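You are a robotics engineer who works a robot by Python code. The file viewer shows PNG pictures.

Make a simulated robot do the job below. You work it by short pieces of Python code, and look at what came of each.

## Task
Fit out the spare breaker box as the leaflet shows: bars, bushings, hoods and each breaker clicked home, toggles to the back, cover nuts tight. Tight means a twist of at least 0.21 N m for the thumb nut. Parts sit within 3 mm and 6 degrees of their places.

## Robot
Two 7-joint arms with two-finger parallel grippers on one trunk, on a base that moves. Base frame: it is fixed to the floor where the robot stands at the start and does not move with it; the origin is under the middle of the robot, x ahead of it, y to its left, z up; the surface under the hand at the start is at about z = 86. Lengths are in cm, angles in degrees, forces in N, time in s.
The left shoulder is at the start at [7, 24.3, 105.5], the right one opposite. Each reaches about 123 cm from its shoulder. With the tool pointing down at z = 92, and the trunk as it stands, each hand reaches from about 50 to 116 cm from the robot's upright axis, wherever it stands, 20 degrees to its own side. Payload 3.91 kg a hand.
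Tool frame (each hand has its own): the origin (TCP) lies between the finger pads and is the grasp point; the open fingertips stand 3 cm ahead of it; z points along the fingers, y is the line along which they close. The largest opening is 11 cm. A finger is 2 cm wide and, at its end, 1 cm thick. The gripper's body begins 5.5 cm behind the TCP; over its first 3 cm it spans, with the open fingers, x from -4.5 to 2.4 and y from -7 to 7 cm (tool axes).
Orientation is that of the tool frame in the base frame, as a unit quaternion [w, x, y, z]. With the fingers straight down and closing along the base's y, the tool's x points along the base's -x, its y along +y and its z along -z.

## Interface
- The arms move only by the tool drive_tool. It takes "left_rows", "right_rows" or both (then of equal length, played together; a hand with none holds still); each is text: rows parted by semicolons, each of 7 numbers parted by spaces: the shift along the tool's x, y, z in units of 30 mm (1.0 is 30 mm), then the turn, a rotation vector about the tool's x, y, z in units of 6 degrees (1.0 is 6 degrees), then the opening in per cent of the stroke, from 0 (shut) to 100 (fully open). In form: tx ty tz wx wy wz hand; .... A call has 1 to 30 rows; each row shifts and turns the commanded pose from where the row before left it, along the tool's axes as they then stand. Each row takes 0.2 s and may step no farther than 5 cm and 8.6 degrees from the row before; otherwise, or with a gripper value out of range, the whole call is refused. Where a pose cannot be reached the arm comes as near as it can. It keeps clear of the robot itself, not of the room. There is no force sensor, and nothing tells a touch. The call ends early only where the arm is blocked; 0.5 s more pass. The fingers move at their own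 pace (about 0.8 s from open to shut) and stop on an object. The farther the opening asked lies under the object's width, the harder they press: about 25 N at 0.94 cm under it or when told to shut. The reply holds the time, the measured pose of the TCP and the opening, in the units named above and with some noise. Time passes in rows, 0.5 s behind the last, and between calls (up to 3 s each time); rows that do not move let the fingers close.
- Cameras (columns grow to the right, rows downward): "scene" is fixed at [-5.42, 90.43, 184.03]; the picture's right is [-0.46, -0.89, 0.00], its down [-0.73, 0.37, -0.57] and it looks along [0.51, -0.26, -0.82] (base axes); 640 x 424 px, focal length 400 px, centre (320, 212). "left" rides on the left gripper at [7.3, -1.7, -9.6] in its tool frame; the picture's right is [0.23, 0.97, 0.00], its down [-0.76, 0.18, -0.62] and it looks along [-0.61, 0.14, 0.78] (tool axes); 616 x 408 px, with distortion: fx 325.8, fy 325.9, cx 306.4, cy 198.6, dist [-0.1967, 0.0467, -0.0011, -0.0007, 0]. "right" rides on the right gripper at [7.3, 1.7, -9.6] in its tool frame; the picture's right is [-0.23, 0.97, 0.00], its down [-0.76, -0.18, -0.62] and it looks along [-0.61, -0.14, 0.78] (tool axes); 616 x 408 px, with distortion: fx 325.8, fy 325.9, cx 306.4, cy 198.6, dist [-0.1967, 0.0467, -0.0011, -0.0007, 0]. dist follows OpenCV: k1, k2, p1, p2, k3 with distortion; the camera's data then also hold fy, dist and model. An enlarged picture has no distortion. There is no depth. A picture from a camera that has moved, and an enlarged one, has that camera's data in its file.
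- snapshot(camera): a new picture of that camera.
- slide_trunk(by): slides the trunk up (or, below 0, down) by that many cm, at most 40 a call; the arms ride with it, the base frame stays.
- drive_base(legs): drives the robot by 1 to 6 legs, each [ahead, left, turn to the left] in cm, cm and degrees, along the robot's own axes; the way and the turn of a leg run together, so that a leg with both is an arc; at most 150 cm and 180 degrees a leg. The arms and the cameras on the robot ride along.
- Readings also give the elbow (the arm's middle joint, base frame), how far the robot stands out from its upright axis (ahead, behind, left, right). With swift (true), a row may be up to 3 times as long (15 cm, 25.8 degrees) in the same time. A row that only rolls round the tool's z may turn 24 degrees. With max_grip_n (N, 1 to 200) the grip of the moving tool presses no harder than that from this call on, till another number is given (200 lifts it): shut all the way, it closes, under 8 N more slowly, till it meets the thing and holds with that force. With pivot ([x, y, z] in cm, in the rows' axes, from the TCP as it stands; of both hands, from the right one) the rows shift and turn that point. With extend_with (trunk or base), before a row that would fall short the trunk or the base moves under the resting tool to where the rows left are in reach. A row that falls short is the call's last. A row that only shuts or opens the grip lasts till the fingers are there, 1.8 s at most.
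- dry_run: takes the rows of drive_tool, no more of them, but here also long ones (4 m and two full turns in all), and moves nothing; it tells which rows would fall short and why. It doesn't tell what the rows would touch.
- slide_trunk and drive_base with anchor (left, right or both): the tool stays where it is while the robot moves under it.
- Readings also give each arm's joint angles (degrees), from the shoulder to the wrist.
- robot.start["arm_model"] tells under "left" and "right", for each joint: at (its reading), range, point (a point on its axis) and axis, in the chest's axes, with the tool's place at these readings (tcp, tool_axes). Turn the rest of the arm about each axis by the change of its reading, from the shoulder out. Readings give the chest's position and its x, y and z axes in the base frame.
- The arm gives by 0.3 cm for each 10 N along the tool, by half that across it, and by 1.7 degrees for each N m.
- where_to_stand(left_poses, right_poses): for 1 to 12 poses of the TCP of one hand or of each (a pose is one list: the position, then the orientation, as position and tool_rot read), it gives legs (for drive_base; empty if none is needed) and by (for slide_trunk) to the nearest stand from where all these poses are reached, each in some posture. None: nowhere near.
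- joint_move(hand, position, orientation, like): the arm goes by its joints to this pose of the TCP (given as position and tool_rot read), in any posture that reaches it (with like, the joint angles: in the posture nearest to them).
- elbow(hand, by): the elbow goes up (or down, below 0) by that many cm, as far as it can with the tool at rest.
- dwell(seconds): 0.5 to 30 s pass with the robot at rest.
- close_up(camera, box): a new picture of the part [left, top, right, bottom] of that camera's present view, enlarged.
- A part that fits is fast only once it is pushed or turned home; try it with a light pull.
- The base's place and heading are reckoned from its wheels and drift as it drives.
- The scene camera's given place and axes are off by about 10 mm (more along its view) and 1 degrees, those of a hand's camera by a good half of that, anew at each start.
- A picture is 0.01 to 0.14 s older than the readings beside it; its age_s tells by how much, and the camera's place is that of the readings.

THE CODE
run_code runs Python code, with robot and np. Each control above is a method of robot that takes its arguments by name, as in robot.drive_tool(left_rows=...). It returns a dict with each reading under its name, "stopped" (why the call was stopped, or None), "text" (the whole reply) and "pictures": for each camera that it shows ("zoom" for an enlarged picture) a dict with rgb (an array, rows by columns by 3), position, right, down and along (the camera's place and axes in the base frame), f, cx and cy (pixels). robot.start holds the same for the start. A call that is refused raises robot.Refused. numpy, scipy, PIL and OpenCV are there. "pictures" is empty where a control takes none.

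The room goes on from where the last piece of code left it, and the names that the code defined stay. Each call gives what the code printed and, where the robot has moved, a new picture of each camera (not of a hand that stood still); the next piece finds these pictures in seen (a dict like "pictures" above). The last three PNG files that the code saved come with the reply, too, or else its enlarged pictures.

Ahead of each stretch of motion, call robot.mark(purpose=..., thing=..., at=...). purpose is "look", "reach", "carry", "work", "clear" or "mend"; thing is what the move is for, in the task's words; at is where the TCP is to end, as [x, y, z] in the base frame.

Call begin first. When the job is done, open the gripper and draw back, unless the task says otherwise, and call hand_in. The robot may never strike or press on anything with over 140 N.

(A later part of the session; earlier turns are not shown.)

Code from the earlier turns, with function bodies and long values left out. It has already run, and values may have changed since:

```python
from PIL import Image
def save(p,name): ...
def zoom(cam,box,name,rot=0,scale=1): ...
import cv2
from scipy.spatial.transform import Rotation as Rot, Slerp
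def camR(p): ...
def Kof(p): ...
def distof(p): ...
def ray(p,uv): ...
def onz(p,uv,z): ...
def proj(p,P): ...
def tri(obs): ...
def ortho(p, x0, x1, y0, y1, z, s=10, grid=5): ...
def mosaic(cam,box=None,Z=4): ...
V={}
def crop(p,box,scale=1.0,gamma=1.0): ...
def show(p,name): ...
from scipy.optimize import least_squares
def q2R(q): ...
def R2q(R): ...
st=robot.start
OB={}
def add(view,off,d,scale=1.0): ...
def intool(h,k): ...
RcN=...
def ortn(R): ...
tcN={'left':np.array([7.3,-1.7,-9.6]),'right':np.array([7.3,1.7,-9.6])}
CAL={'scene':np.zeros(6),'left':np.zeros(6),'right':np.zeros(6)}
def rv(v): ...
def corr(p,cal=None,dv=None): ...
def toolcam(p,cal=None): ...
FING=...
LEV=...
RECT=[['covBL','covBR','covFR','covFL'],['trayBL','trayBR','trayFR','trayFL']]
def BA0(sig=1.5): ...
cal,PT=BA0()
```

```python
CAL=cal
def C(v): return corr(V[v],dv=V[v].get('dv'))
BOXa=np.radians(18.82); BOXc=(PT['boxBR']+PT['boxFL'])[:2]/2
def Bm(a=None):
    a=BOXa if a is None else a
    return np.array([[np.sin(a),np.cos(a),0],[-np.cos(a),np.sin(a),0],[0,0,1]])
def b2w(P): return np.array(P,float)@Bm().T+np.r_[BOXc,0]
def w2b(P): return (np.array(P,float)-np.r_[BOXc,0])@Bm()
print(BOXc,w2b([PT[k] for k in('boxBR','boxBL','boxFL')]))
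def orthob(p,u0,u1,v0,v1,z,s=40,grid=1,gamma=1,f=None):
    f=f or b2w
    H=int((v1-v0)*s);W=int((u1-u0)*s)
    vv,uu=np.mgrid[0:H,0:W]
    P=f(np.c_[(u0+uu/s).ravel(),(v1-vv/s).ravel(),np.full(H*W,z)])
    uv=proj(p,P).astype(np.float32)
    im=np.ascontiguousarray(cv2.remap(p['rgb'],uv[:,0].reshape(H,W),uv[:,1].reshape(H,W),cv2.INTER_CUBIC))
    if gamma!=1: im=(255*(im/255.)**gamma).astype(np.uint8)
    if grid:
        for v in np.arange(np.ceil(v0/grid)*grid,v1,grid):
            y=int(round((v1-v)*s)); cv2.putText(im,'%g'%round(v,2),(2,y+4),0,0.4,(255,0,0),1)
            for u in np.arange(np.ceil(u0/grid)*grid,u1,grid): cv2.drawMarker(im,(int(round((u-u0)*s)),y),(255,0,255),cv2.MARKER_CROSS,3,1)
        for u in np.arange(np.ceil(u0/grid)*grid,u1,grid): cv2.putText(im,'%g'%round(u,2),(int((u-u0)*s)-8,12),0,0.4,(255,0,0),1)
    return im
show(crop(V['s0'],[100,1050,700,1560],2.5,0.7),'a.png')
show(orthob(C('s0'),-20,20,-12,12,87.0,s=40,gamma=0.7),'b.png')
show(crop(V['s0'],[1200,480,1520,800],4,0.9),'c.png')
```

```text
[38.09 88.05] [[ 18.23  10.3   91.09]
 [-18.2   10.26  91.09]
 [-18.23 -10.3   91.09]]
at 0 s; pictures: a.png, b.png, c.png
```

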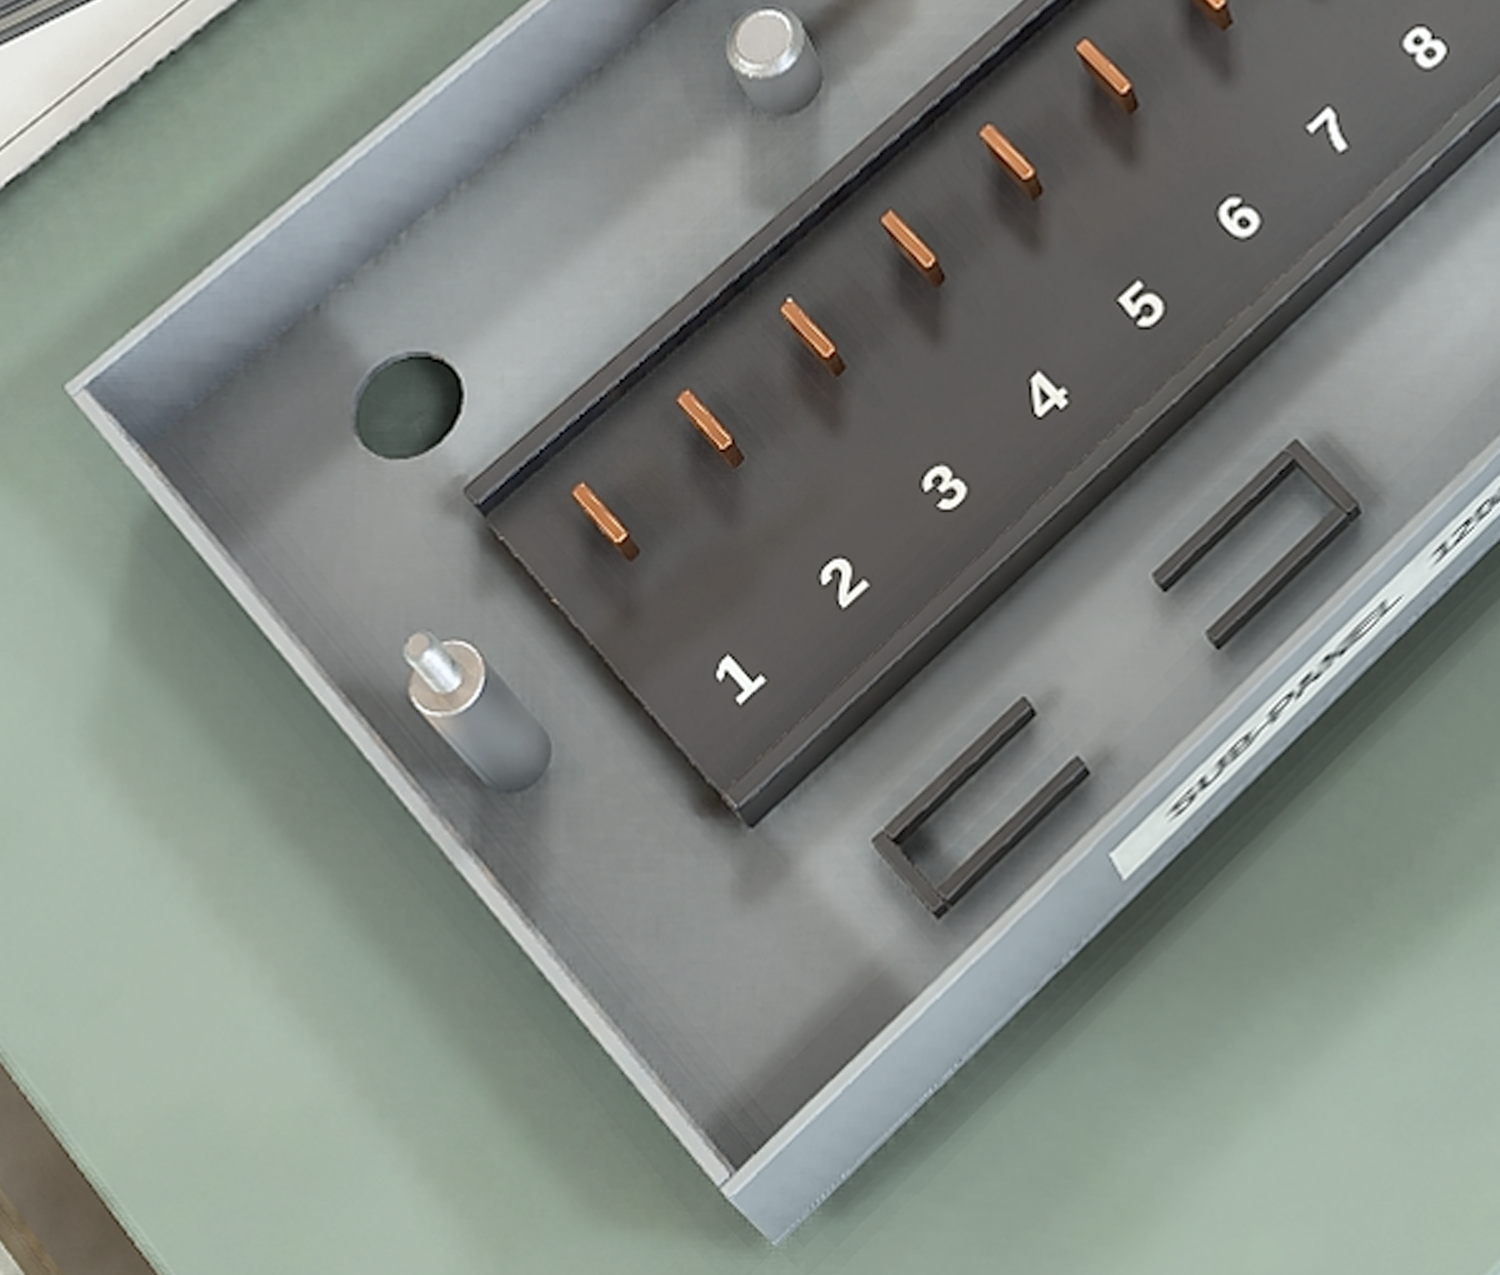

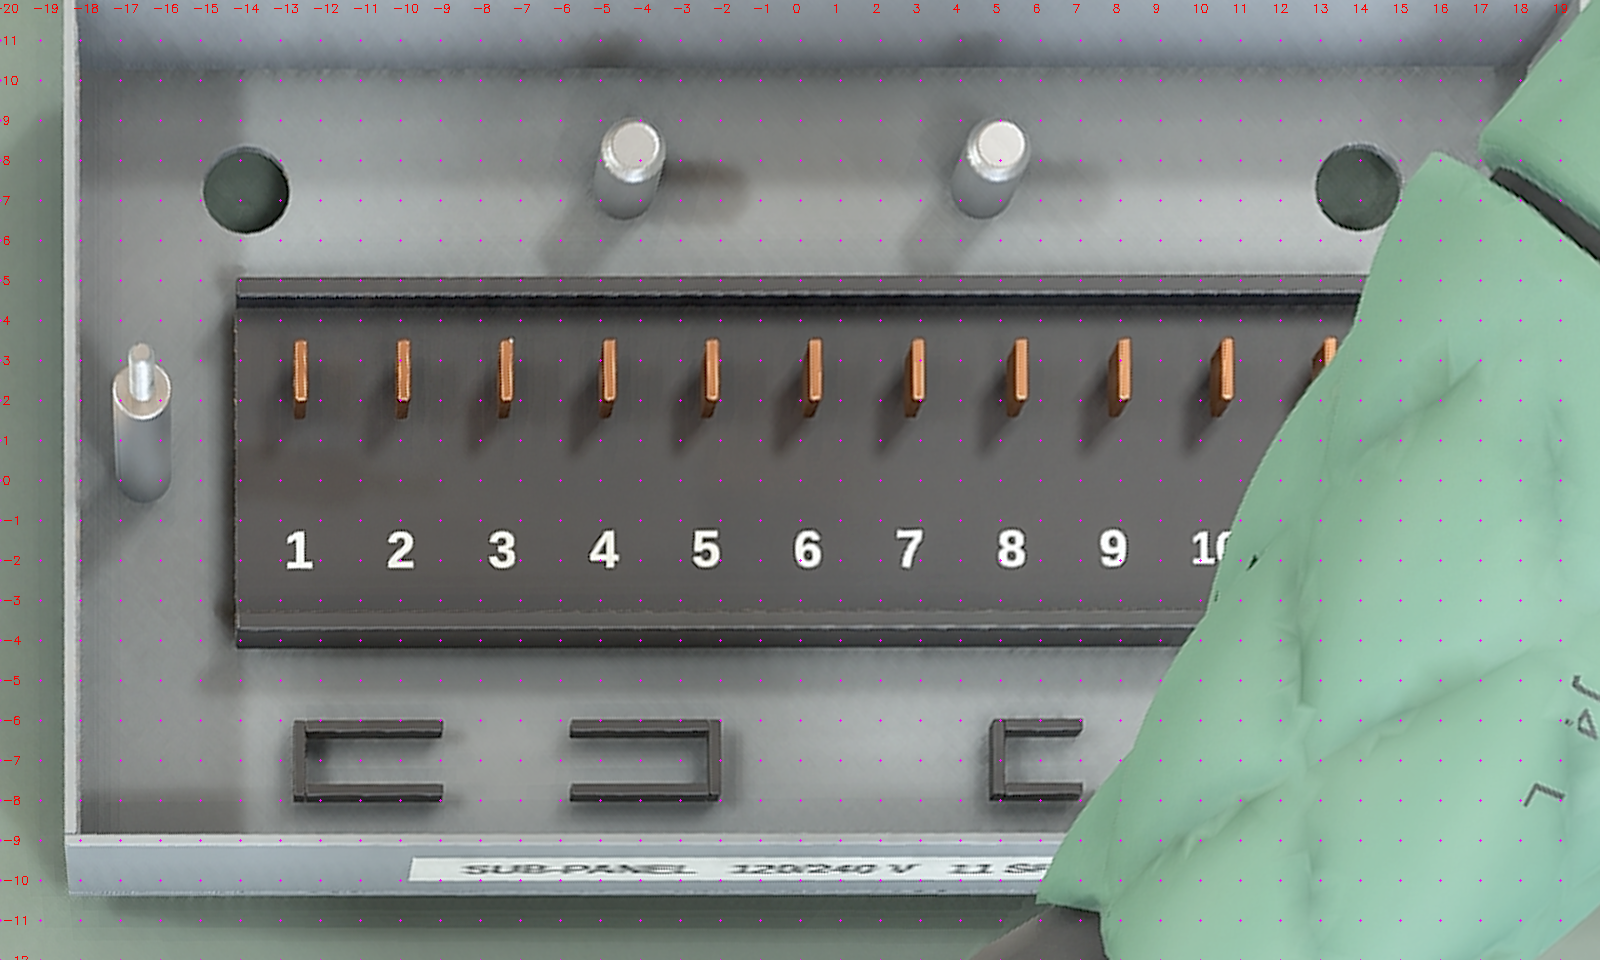

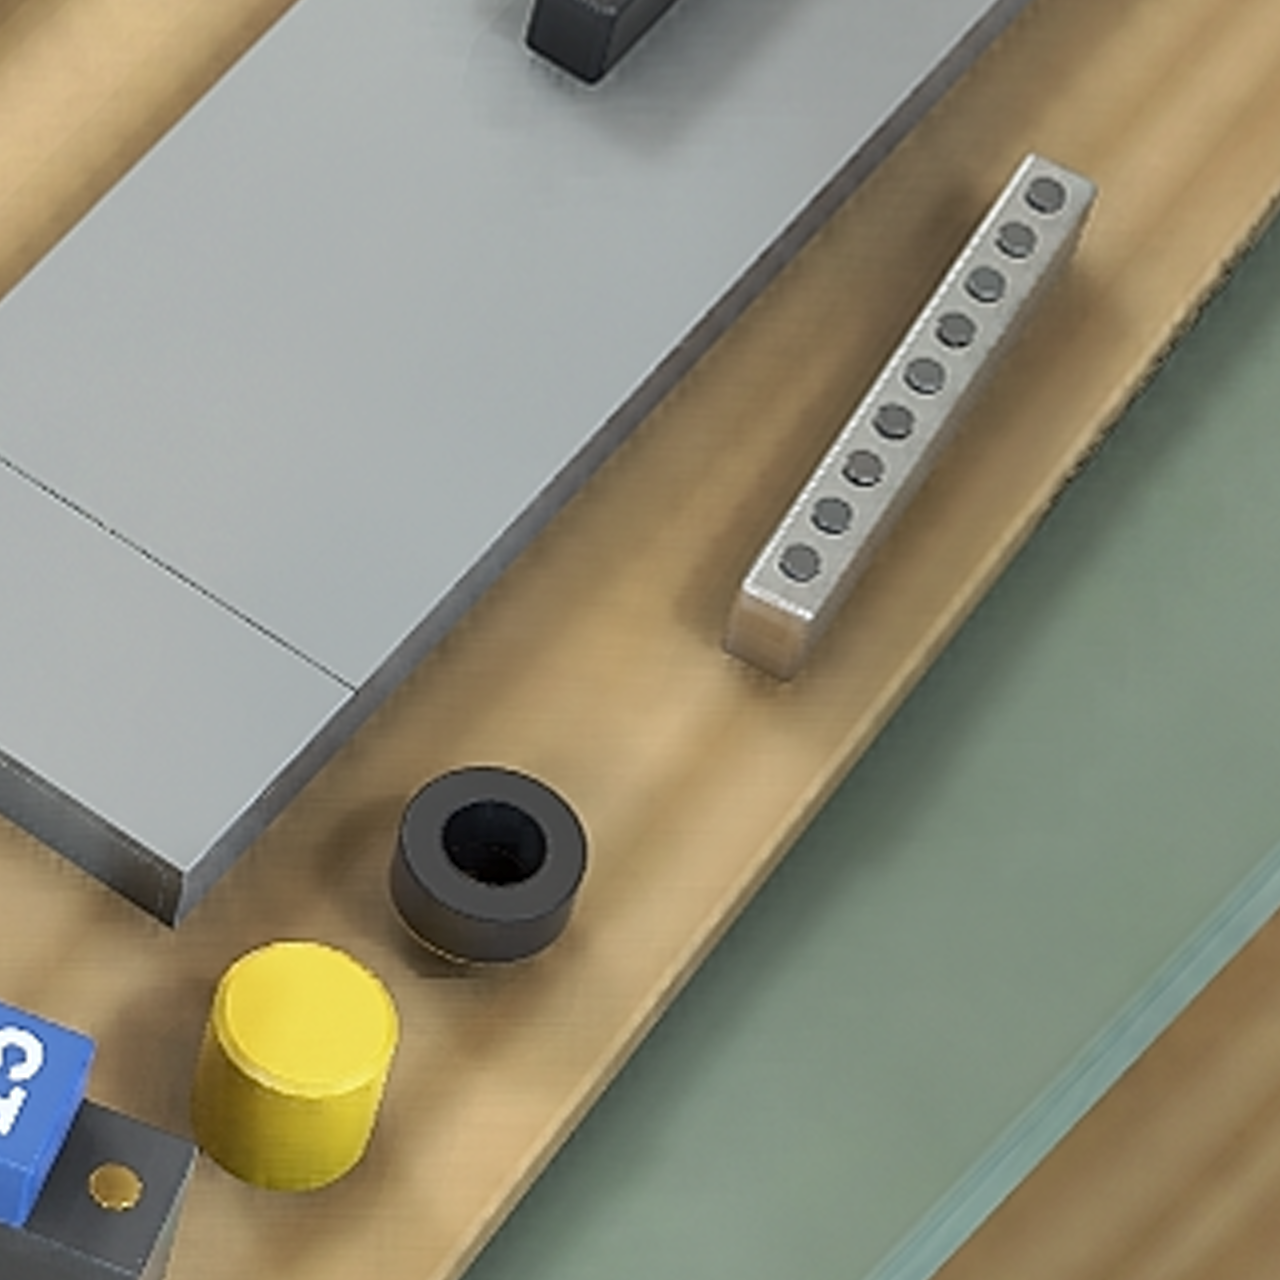

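```python
def onplane(p,uv,n,d):
    D=ray(p,uv);o=np.array(p['position'],float);n=np.array(n,float)
    P=o+D*((d-o@n)/(D@n))[:,None]; return P[0] if len(P)==1 else P
tc=toolcam(V['l0'])
print(onplane(tc,np.array([(708,612),(672,602),(630,595),(597,604),(540,665),(497,728),(410,737),(280,876),(155,995)])+(300,100),[1,0,0],0.95))
print(tc['position'],tc['along'])
s=C('s0');l=C('l0')
def vert(p,top,bot,zb):
    B=onz(p,bot,zb);d=ray(p,top)[0];o=p['position']
    t=((B[:2]-o[:2])@d[:2])/(d[:2]@d[:2]);return o+t*d
k=lambda *a:np.array(a,float)/4+(1200,480)
print('bar',vert(s,k(812,617),k(792,680),87.29), vert(s,k(744,587),k(724,648),87.29))
print(onz(s,k((744,587),(812,617),(1099,187),(1031,154)),88.7))
print('cop',onz(l,np.array([(812,509),(822,545),(1058,527),(1053,489)])+(300,100),88.7), onz(l,np.array([(822,488),(1058,470)])+(300,100),87.29))
print('green',onz(l,np.array([(840,85),(1066,120),(1049,456),(852,429)])+(300,100),91.35), onz(l,np.array([(884,66),(1082,97)])+(300,100),87.29))
for a,b in(((1247,698),(1244,711)),((971,514),(972,526))): print('cover',vert(s,a,b,87.29))
print('table',[vert(s,(1222,913),(1221,921),z) for z in(86.4,86.5)], vert(s,(391,1527),(410,1548),86.5))
def ident(P): return np.c_[P[:,1],-P[:,0],P[:,2]]
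show(orthob(s,-70,5,30,92,91.35,s=20,grid=5,f=ident),'a.png')
```

```text
[[ 0.95 -5.61  3.  ]
 [ 0.95 -5.97  3.05]
 [ 0.95 -6.35  3.02]
 [ 0.95 -6.55  2.72]
 [ 0.95 -6.58  1.47]
 [ 0.95 -6.5   0.42]
 [ 0.95 -7.01  0.08]
 [ 0.95 -7.   -1.75]
 [ 0.95 -7.05 -2.97]]
[ 7.66 -1.91 -8.89] [-0.6   0.15  0.79]
bar [42.56 33.63 88.9 ] [43.49 34.17 88.86]
[[43.56 34.08 88.7 ]
 [42.66 33.51 88.7 ]
 [47.28 24.89 88.7 ]
 [48.28 25.42 88.7 ]]
cop [[67.54 54.56 88.7 ]
 [68.56 54.88 88.7 ]
 [66.46 61.42 88.7 ]
 [65.4  61.12 88.7 ]] [[67.47 54.5  87.29]
 [65.37 61.11 87.29]]
green [[56.54 55.42 91.35]
 [56.06 60.3  91.35]
 [63.52 61.02 91.35]
 [63.98 56.08 91.35]] [[56.55 55.53 87.29]
 [56.08 60.3  87.29]]
cover [43.09 44.1  88.66]
cover [62.46 51.73 88.48]
table [array([32.58, 52.28, 87.31]), array([32.54, 52.32, 87.41])] [ 22.56 102.02  90.75]
at 0 s; pictures: a.png
```

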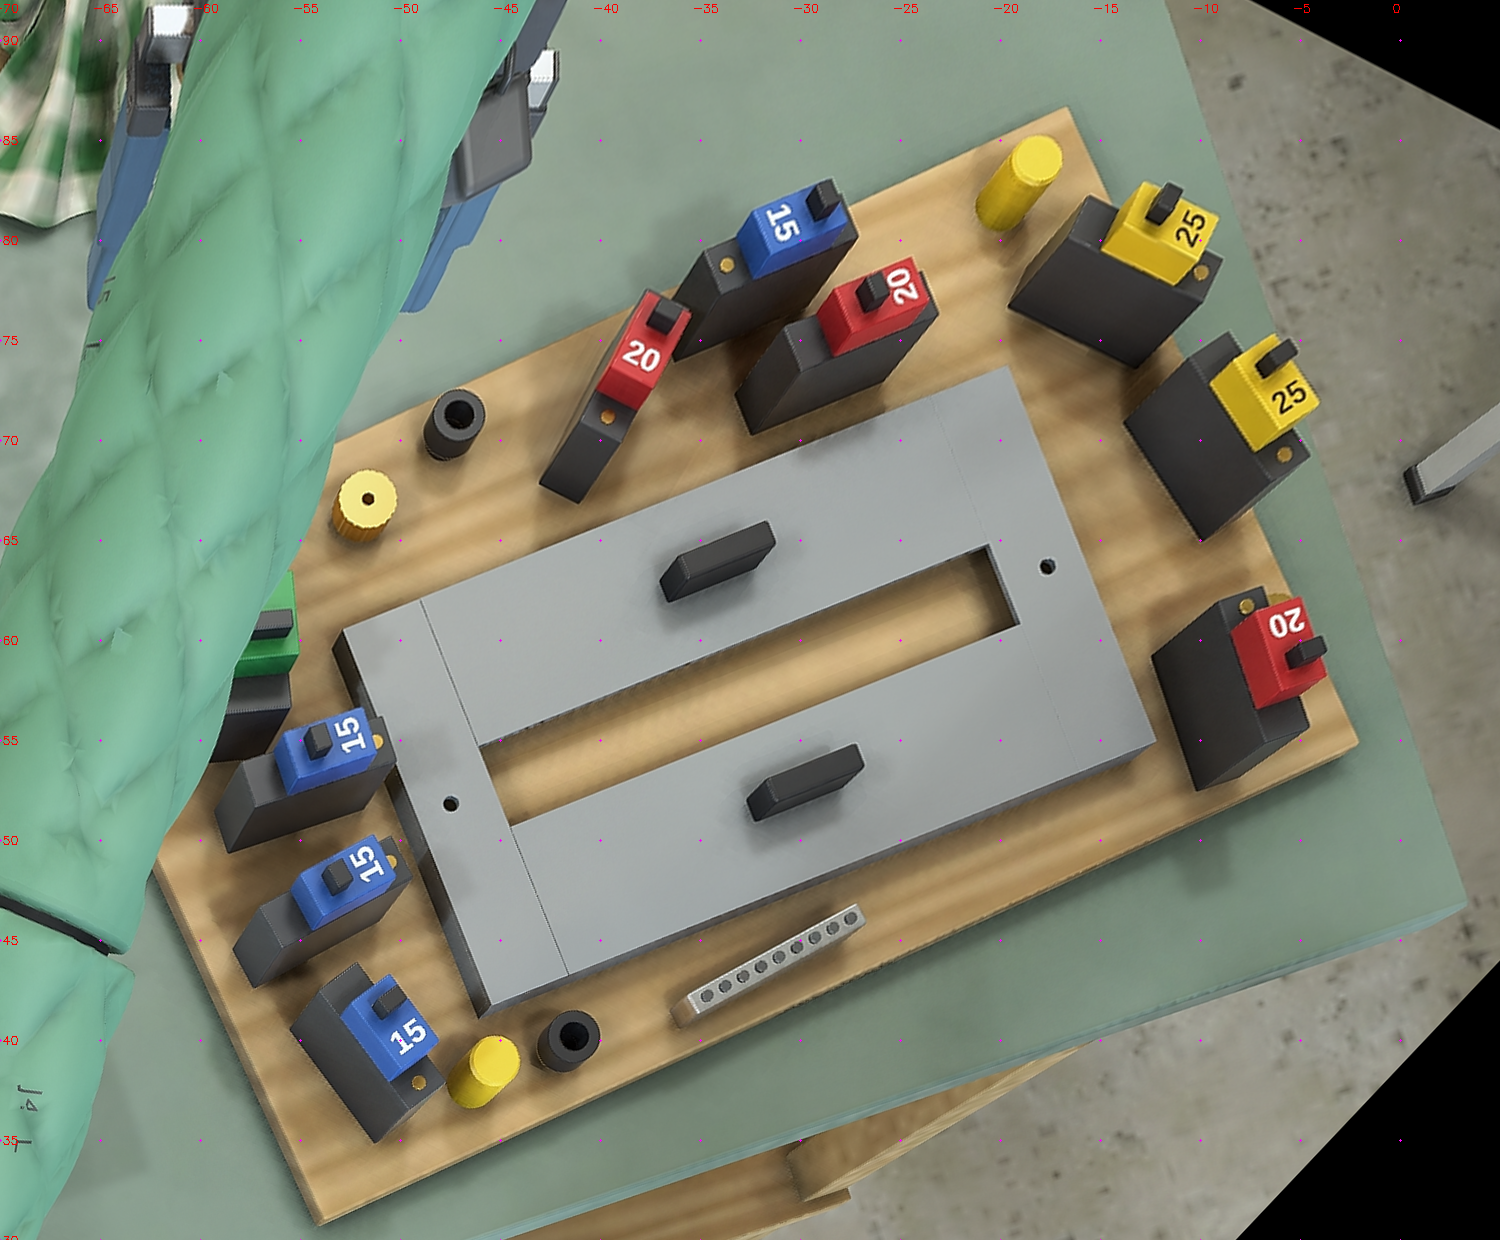

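```python
def Ryaw(psi):
    a=np.radians(psi); x=np.array([np.cos(a),np.sin(a),0]); z=np.array([0,0,-1.]); return np.array([x,np.cross(z,x),z]).T
def yawof(R): return np.degrees(np.arctan2(R[1,0],R[0,0]))%360
CMD={'left':dict(p=np.array(st['left_position']),R=Ryaw(180),psi=180.,g=100.),'right':dict(p=np.array(st['right_position']),R=Ryaw(180),psi=180.,g=100.)}
def mkrows(p0,R0,poses):
    out=[];p,R=np.array(p0,float),R0
    for P,Rn,g in poses:
        t=R.T@(np.array(P)-p)/3; w=np.degrees(Rot.from_matrix(R.T@Rn).as_rotvec())/6
        out.append(' '.join('%.5f'%v for v in np.r_[t,w])+' %.2f'%g); p,R=np.array(P,float),Rn
    return '; '.join(out)
def dry(wps,h='left'):
    c=CMD[h]; poses=[];psi=c['psi'];p=c['p']
    for P,ps in wps:
        n=int(max(1,np.ceil(abs(ps-psi)/90)))
        for i in range(1,n+1): poses.append((p+(np.array(P)-p)*i/n,Ryaw(psi+(ps-psi)*i/n),50))
        p=np.array(P,float);psi=ps
    r=robot.dry_run(**{h+'_rows':mkrows(c['p'],c['R'],poses)}); return r
r=dry([((45.4,29.5,100),208),((45.4,29.5,90.5),208)]);print(r)
print(dry([((45.4,29.5,100),118),((45.4,29.5,90.5),118),((45.4,29.5,100),118),(b2w([-7,-7.2,100]),108.8),(b2w([-7,-7.2,91]),108.8)])['text'])
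print(dry([((45.4,29.5,100),298),((45.4,29.5,90.5),298),((45.4,29.5,100),298),(b2w([-7,-7.2,100]),288.8),(b2w([-7,-7.2,91]),288.8)])['text'])
print(robot.where_to_stand(left_poses=[list(map(float,P))+R2q(Ryaw(ps)) for P,ps in [((45.4,29.5,90.5),298),(b2w([-16,0,95]),288.8),(b2w([-14,7,91]),198.8),((85.6,17,91),200),((38,45,91),200),((60,7,94),290)]]))
```

```text
{'stopped': None, 'text': 'left hand would fall short: row 2 (row 2: joint 4 at its end (1 is at the shoulder); short by 2.4 cm and 0.0 degrees; the last pose is in reach with the trunk moved by -5.0 cm; with extend_with the robot looks for a place from which the rows are in reach)', 'left hand would fall short': 'row 2 (row 2: joint 4 at its end (1 is at the shoulder); short by 2.4 cm and 0.0 degrees; the last pose is in reach with the trunk moved by -5.0 cm; with extend_with the robot looks for a place from which the rows are in reach)', 'pictures': {}}
left hand would fall short: row 2 (row 2: joint 4 at its end (1 is at the shoulder); short by 2.4 cm and 0.0 degrees; another posture of the arm reaches the last pose; with extend_with the robot looks for a place from which the rows are in reach)
left hand would fall short: row 2, 3, 4, 5 (row 2: joint 3, 7 at its end (1 is at the shoulder); short by 1.8 cm and 5.0 degrees; another posture of the arm reaches the last pose; with extend_with the robot looks for a place from which the rows are in reach)
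{'stopped': None, 'text': 'legs: []\nby: -10.0', 'legs': [], 'by': -10.0, 'pictures': {}}
at 0 s; pictures: scene
```

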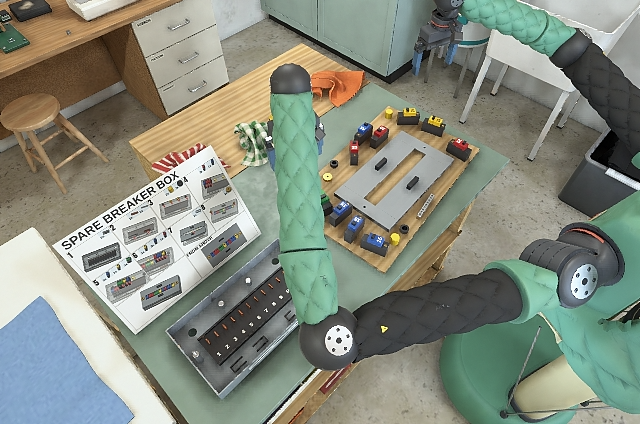

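```python
AM=st['arm_model']
def fk(h,q,chest):
    m=AM[h];T=np.eye(4);pts=[]
    for i in range(7):
        a=np.array(m['axis'][i]);a=a/np.linalg.norm(a);p=np.array(m['point'][i])
        pts.append(T[:3,:3]@p+T[:3,3])
        R=Rot.from_rotvec(a*np.radians(q[i]-m['at'][i])).as_matrix();A=np.eye(4);A[:3,:3]=R;A[:3,3]=p-R@p;T=T@A
    cp,cR=chest
    P=cp+cR@(T[:3,:3]@np.array(m['tcp'])+T[:3,3]);R=cR@T[:3,:3]@ortn(np.array(m['tool_axes']).T)
    return P,R,cp+np.array(pts)@cR.T
ch0=(np.array(st['chest position']),ortn(np.array(st['chest axes']).T))
print(fk('left',st['left_joint angles'],ch0)[:2])
def ik(h,P,R,chest,q0,w=0.02,wm=0.0):
    rg=np.array(AM[h]['range']);mid=rg.mean(1);q0=np.array(q0,float)
    def res(q):
        p,r,_=fk(h,q,chest);return np.r_[(p-P)*3,np.degrees(Rot.from_matrix(r.T@R).as_rotvec())*3,w*(q-q0),wm*(q-mid)]
    s=least_squares(res,np.clip(q0,rg[:,0]+.1,rg[:,1]-.1),bounds=(rg[:,0],rg[:,1]));p,r,pts=fk(h,s.x,chest)
    return s.x,np.linalg.norm(s.fun[:6])/3,pts[3]
def chestfor(dz,turn):
    Rz=rv([0,0,turn]);return (Rz@ch0[0]+[0,0,dz],Rz@ch0[1])
tests=[((58.7,64.7,115.8),180),((66.5,58,91),200),(b2w([7,-7,91]),180),(b2w([-16,0,95]),180),((45.4,29.5,90.5),180),((38,43,91),180),((60,7,94),180),((86,17,91),180)]
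for dz,turn in((30,0),(0,28),(15,20),(20,25)):
    print(dz,turn);q=st['left_joint angles']
    for P,ps in tests:
        q,e,el=ik('left',np.array(P,float),Ryaw(ps),chestfor(dz,turn),q,0.02,0.006);print('  ',np.array(P),q.round(0),round(e,2),el.round(0))
```

```text
(array([ 57.85,  64.29, 116.64]), array([[-1.  , -0.  ,  0.01],
       [-0.  ,  1.  ,  0.  ],
       [-0.01,  0.  , -1.  ]]))
30 0
   [ 58.7  64.7 115.8] [ 117.   90. -117.  110.   90.  -89.   20.] 0.0 [ 11.  78. 135.]
   [66.5 58.  91. ] [  89.   73. -117.  100.   85.  -62.   48.] 0.0 [ 26.  75. 133.]
   [33.72 79.17 91.  ] [  77.  110. -111.  110.   82.  -57.    1.] 0.01 [ -8.  76. 138.]
   [ 32.93 103.2   95.  ] [  79.  105. -108.   78.  100.  -63.  -30.] 0.01 [ -4.  77. 136.]
   [45.4 29.5 90.5] [ 63.  69. -98. 135.  59. -74.  71.] 0.01 [ 27.  74. 125.]
   [38 43 91] [ 57.  89. -96. 138.  58. -65.  56.] 0.0 [ 11.  78. 133.]
   [60  7 94] [ 65.  39. -88. 118.  66. -87.  79.] 0.01 [ 47.  55. 117.]
   [86 17 91] [ 66.  34. -80.  82.  71. -83.  48.] 0.0 [ 50.  51. 117.]
0 28
   [ 58.7  64.7 115.8] [ 117.   45.  -99.   87.  109. -101.   14.] 0.0 [ 11.  73. 124.]
   [66.5 58.  91. ] [ 99.  39. -99.  90.  97. -87.  42.] 0.0 [ 19.  73. 112.]
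   [33.72 79.17 91.  ] [ 96.  78. -92. 108.  92. -93.   3.] 0.0 [-16.  78. 107.]
   [ 32.93 103.2   95.  ] [ 94.  71. -86.  74.  89. -98. -25.] 0.01 [-10.  79. 107.]
   [45.4 29.5 90.5] [ 90.  38. -85. 130.  93. -94.  64.] 0.01 [ 20.  73. 106.]
   [38 43 91] [ 87.  57. -80. 135.  94. -96.  50.] 0.0 [  3.  78. 104.]
   [60  7 94] [ 90.   7. -82. 107.  92. -98.  72.] 0.0 [ 41.  53. 106.]
   [86 17 91] [ 88.  -2. -82.  65.  85. -97.  39.] 0.01 [ 45.  45. 104.]
15 20
   [ 58.7  64.7 115.8] [ 113.   59. -105.   99.  102.  -93.   18.] 0.0 [ 10.  77. 132.]
   [66.5 58.  91. ] [  92.   50. -104.   94.   90.  -77.   44.] 0.0 [ 21.  75. 121.]
   [33.72 79.17 91.  ] [ 87.  88. -98. 111.  86. -79.   3.] 0.0 [-15.  78. 120.]
   [ 32.93 103.2   95.  ] [ 84.  83. -90.  78.  91. -84. -25.] 0.01 [-10.  79. 119.]
   [45.4 29.5 90.5] [ 74.  47. -87. 133.  76. -91.  65.] 0.01 [ 21.  73. 110.]
   [38 43 91] [ 70.  68. -82. 138.  76. -88.  50.] 0.0 [  3.  79. 113.]
   [60  7 94] [ 74.  16. -82. 112.  77. -98.  74.] 0.0 [ 42.  53. 107.]
   [86 17 91] [ 76.   8. -79.  72.  74. -94.  41.] 0.01 [ 46.  47. 108.]
20 25
   [ 58.7  64.7 115.8] [ 108.   53. -105.   97.  101.  -88.   18.] 0.0 [ 10.  76. 136.]
   [66.5 58.  91. ] [  88.   42. -103.   89.   88.  -75.   43.] 0.0 [ 21.  73. 123.]
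   [33.72 79.17 91.  ] [ 83.  80. -99. 107.  84. -75.   3.] 0.0 [-15.  78. 123.]
   [ 32.93 103.2   95.  ] [ 80.  75. -90.  75.  90. -80. -25.] 0.01 [-10.  79. 122.]
   [45.4 29.5 90.5] [ 68.  41. -87. 129.  70. -91.  62.] 0.01 [ 19.  72. 110.]
   [38 43 91] [ 65.  60. -83. 133.  71. -88.  48.] 0.0 [  2.  77. 113.]
   [60  7 94] [ 69.  11. -83. 108.  71. -99.  69.] 0.0 [ 39.  52. 106.]
   [86 17 91] [ 72.   1. -78.  65.  69. -92.  37.] 0.01 [ 44.  44. 109.]
at 0 s; pictures: none, as the robot has not moved
```

```python
LOG=[]
def brief(r):
    LOG.append({k:v for k,v in r.items() if k!='pictures'})
    print('t',r.get('t'),'stop',r['stopped'],'pos',r.get('left_position'),'rot',r.get('left_tool_rot'),'open',r.get('left_opening'),'\n  q',r.get('left_joint angles'),'elbow',r.get('left_elbow'),'chest',r.get('chest position'),'base',r.get('robot x, y, heading'))
robot.mark(purpose='reach',thing='copper bar',at=[67.0,58.0,90.6])
r=robot.slide_trunk(by=35,anchor='left');brief(r);print(r['text'])
```

```text
t 5.7 stop None pos [58.89, 64.94, 115.76] rot [-0.001, 0.0, 1.0, -0.001] open 11.01 
  q [118.9, 91.0, -123.8, 111.6, 87.3, -85.3, 20.9] elbow [9.94, 78.1, 139.61] chest [1.21, 0.74, 140.36] base [-0.57, -0.01, -0.1]
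t: 5.7
left_position: [58.89, 64.94, 115.76]
left_tool_rot: [-0.001, 0.0, 1.0, -0.001]
left_opening: 11.01
left_joint angles: [118.9, 91.0, -123.8, 111.6, 87.3, -85.3, 20.9]
left_elbow: [9.94, 78.1, 139.61]
right_position: [72.62, 14.15, 152.46]
right_tool_rot: [-0.001, 0.001, 1.0, -0.001]
right_opening: 11.01
right_joint angles: [98.9, 9.9, -66.2, 86.3, 97.5, -115.3, 80.0]
right_elbow: [60.09, -30.15, 150.1]
trunk travel left (down, up): [-85.0, 9.0]
robot x, y, heading: [-0.57, -0.01, -0.1]
stands out: [78.0, 27.0, 86.8, 38.3]
chest position: [1.21, 0.74, 140.36]
chest axes: [[1.0, 0.0, -0.0082], [0.0, 1.0, -0.0051], [0.0082, 0.0051, 1.0]]
at 6 s; pictures: scene, right
```

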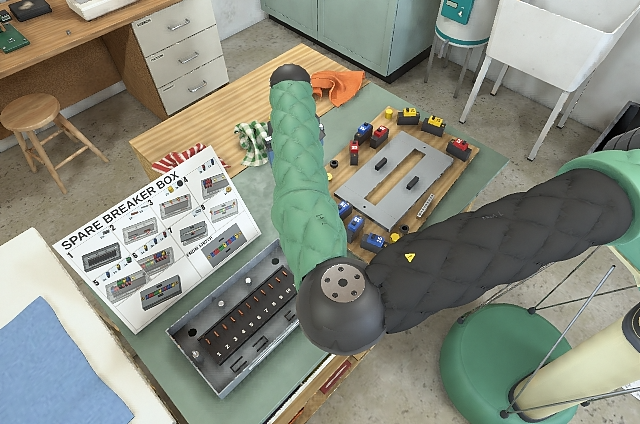

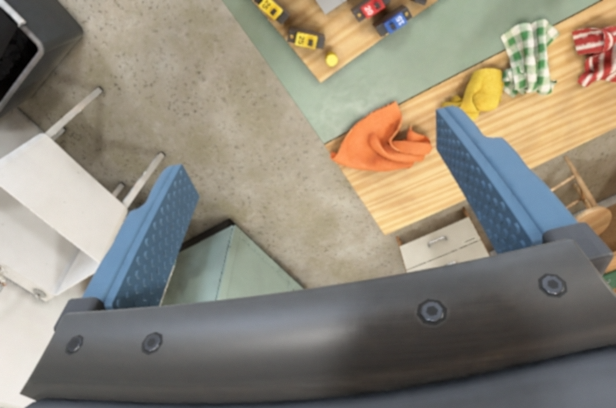

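```python
def grab(name,box=None,Z=3,cam='left'):
    p=mosaic(cam,box,Z); p['read']=LOG[-1]; V[name]=p; return p
p=grab('l1',[0,0,616,250],Z=4)
print(p['position'],p['right'],p['along'],p['rgb'].shape)
R=q2R(LOG[-1]['left_tool_rot']);print(R.T@(p['position']-np.array(LOG[-1]['left_position'])))
print(np.degrees(Rot.from_matrix(camR(V['l0']).T@camR(p)).as_rotvec()))
def gray(p): return cv2.cvtColor(p['rgb'],cv2.COLOR_RGB2GRAY).astype(np.float32)
def track(a,b,X,half=30,search=25,n=(0,0,1)):
    # find point X (seen in a at its projection) in b by plane-warped template; a,b corrected cams
    ub=proj(b,X)[0];g=np.mgrid[-half:half+1,-half:half+1];uv=np.c_[ub[0]+g[1].ravel(),ub[1]+g[0].ravel()]
    P=onplane(b,uv,n,np.dot(n,X));ua=proj(a,P).astype(np.float32);N=2*half+1
    T=cv2.remap(a['rgb'],ua[:,0].reshape(N,N),ua[:,1].reshape(N,N),cv2.INTER_CUBIC).astype(np.float32)
    Sx=cv2.getRectSubPix(b['rgb'],(N+2*search,N+2*search),tuple(map(float,ub))).astype(np.float32)
    m=cv2.matchTemplate(Sx,T,cv2.TM_CCOEFF_NORMED);_,mx,_,(x,y)=cv2.minMaxLoc(m)
    if 0<x<2*search and 0<y<2*search:
        dx=0.5*(m[y,x-1]-m[y,x+1])/(m[y,x-1]-2*m[y,x]+m[y,x+1]);dy=0.5*(m[y-1,x]-m[y+1,x])/(m[y-1,x]-2*m[y,x]+m[y+1,x])
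    else: return ub,0
    return ub+[x+dx-search,y+dy-search],mx
for n,o in OB.items():
    if 'l0' in o:
        uv,sc=track(C('l0'),C('l1'),PT[n]); print(n,uv-proj(C('l1'),PT[n])[0],round(sc,2), onz(C('l1'),uv,PT[n][2])-PT[n])
```

```text
[ 51.44  63.03 125.4 ] [-0.23  0.97 -0.  ] [ 0.61  0.14 -0.78] (1299, 3098, 3)
[ 7.47 -1.93 -9.62]
[ 0.11  0.01 -0.1 ]
nutA [-2.04 -2.65] 1.0 [-0.07 -0.05  0.  ]
bushA [-2.21 -1.81] 1.0 [-0.05 -0.06  0.  ]
r1s [-3.37 -1.78] 0.99 [-0.03 -0.08  0.  ]
b4s [-3.02 -0.87] 1.0 [-0.01 -0.08  0.  ]
covBL [-2.46 -3.63] 1.0 [-0.07 -0.06  0.  ]
leafC [ 1.66 -4.56] 0.99 [-0.13 -0.01  0.  ]
lfN1 [ 2.97 -4.41] 0.99 [-0.13  0.01  0.  ]
lfN2 [ 5.19 -5.44] 0.97 [-0.16  0.03  0.  ]
lfC1 [ 3.16 -4.09] 1.0 [-0.12  0.02  0.  ]
lfC2 [ 2.55 -4.86] 0.99 [-0.14  0.    0.  ]
lfC3 [ 4.62 -5.8 ] 1.0 [-0.16  0.01  0.  ]
lfC4 [ 5.45 -4.93] 0.99 [-0.15  0.03  0.  ]
boxBR [ 1.94 -6.7 ] 0.99 [-0.13 -0.02  0.  ]
trayBL [ 0.18 -3.22] 1.0 [-0.1  -0.02  0.  ]
g1s [-1.66 -3.78] 1.0 [-0.08 -0.05  0.  ]
g2s [-1.14 -3.73] 1.0 [-0.09 -0.04  0.  ]
at 6 s; pictures: 098_zoom.png, 099_zoom.png, 100_zoom.png
```

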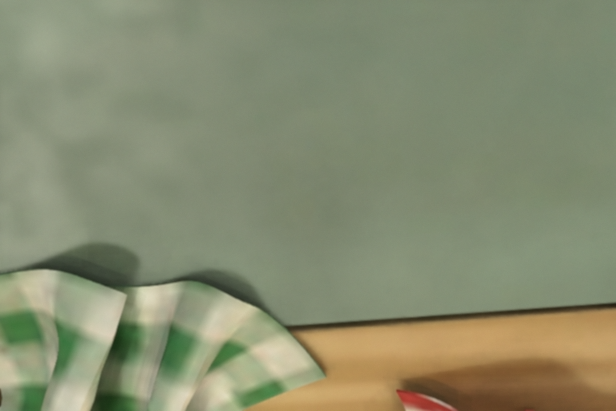

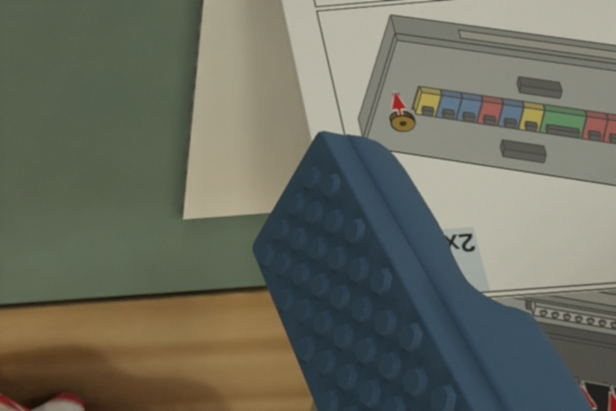

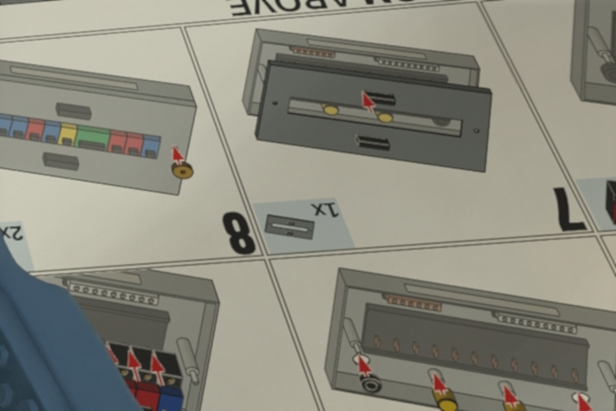

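```python
CMD['left']['p']=np.array([58.76,64.76,115.82]); CMD['left']['tilt']=np.zeros(3)
def plan(wps,w=2.5,h='left',start=None):
    # wps: (P,psi,opening cm[,speed cm/row[,min rows]])
    c=start or CMD[h]; X=[np.r_[c['p'],c['psi'],c['g']]];T=[0.]
    for wp in wps:
        x=np.r_[wp[0],wp[1],wp[2]/11*100]; v=wp[3] if len(wp)>3 and wp[3] else 4.5
        d=x-X[-1]; dt=max(np.linalg.norm(d[:3])/v,abs(d[3])/8.3,abs(d[4])/30,wp[4] if len(wp)>4 else 0,1e-3)
        X.append(x);T.append(T[-1]+dt)
    X=np.array(X);T=np.array(T);N=int(np.ceil(T[-1]+w-1e-6));tot=T[-1]+w
    out=[]
    for i in range(1,N+1):
        t=tot*i/N; ts=t-w*(np.arange(40)+.5)/40
        out.append([np.interp(ts,T,X[:,k]).mean() for k in range(5)])
    out=np.array(out);out[-1]=X[-1];return out
def Rfull(psi,tilt): return rv(tilt)@Ryaw(psi)
def play(path,h='left',tilt=None,**kw):
    c=CMD[h]; r=None; t0=np.array(c.get('tilt',np.zeros(3))); t1=t0 if tilt is None else np.array(tilt,float); N=len(path)
    for k in range(0,N,30):
        ch=path[k:k+30]; tl=[t0+(t1-t0)*(k+i+1)/N for i in range(len(ch))]
        poses=[(x[:3],Rfull(x[3],t),float(np.clip(x[4],0,100))) for x,t in zip(ch,tl)]
        r=robot.drive_tool(**{h+'_rows':mkrows(c['p'],c['R'],poses)},**kw)
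        c.update(p=np.array(ch[-1][:3]),R=poses[-1][1],psi=float(ch[-1][3]),g=float(ch[-1][4]),tilt=tl[-1])
        brief(r); LOG[-1]['cmd']=dict(c)
        pc=r['pictures'].get(h)
        if pc is not None:
            Rt=camR(pc)@RcN[h].T; Pt=pc['position']-Rt@tcN[h]
            print('  rows',len(ch),'cmd',c['p'],round(c['psi'],2),'| cam-derived err',Pt-c['p'],'rot err',np.degrees(Rot.from_matrix(Rt@c['R'].T).as_rotvec()),'read err',np.array(r[h+'_position'])-c['p'])
        if r['stopped']: print('STOPPED',r['text']); break
    return r
def go(wps,w=2.5,tilt=None,**kw): return play(plan(wps,w),tilt=tilt,**kw)
def dryp(path,h='left'):
    c=CMD[h]; idx=np.unique(np.linspace(0,len(path)-1,min(len(path),30)).round().astype(int))
    return robot.dry_run(**{h+'_rows':mkrows(c['p'],c['R'],[(x[:3],Ryaw(x[3]),x[4]) for x in path[idx]])})['text']
print(dryp(plan([((65,59.5,106),125,6),((67,58,96),107.9,2.4),((67,58,90.6),107.9,2.4)])))
r=go([((65,59.5,107),128,6.0)])
print(r['pictures'].keys())
```

```text
every row is in reach
t 8.9 stop None pos [64.74, 59.42, 107.27] rot [0.001, 0.438, 0.899, -0.001] open 6.04 
  q [105.4, 80.2, -122.0, 107.3, 87.0, -72.7, -25.1] elbow [19.5, 76.84, 141.99] chest [1.29, 0.68, 140.35] base [-0.57, -0.01, -0.1]
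dict_keys([])
at 9 s; pictures: scene, left
```

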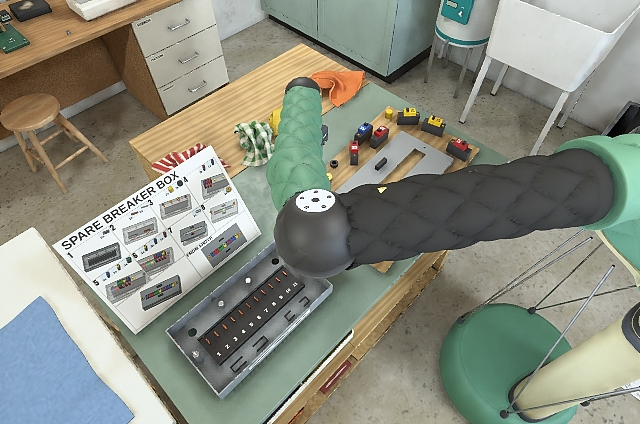

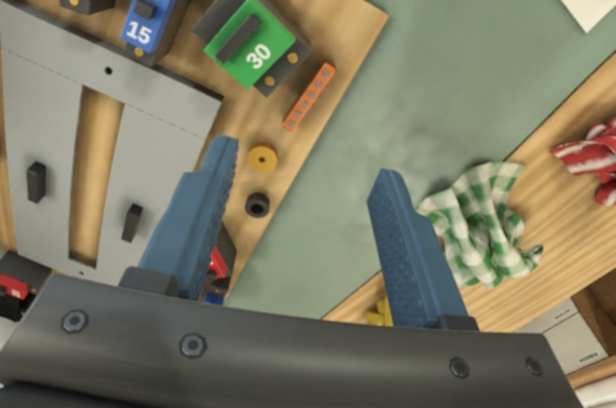

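```python
grab('s1',[160,235,340,402],Z=6,cam='scene')
p=grab('l2',[0,0,616,300],Z=3)
def camerr(p,h='left'):
    c=CMD[h];Rt=camR(p)@RcN[h].T; Pt=p['position']-Rt@tcN[h]
    print('cam-derived err',Pt-c['p'],'rot err',np.degrees(Rot.from_matrix(Rt@c['R'].T).as_rotvec()))
camerr(p)
show(orthob(C('s1'),-20,20,-12,13,87.5,s=40,gamma=0.7),'a.png')
show(crop(V['l2'],[0,0,1700,1100]),'b.png')
```

```text
cam-derived err [-0.17 -0.01  0.17] rot err [-0.06  0.05 -0.01]
at 9 s; pictures: a.png, b.png
```

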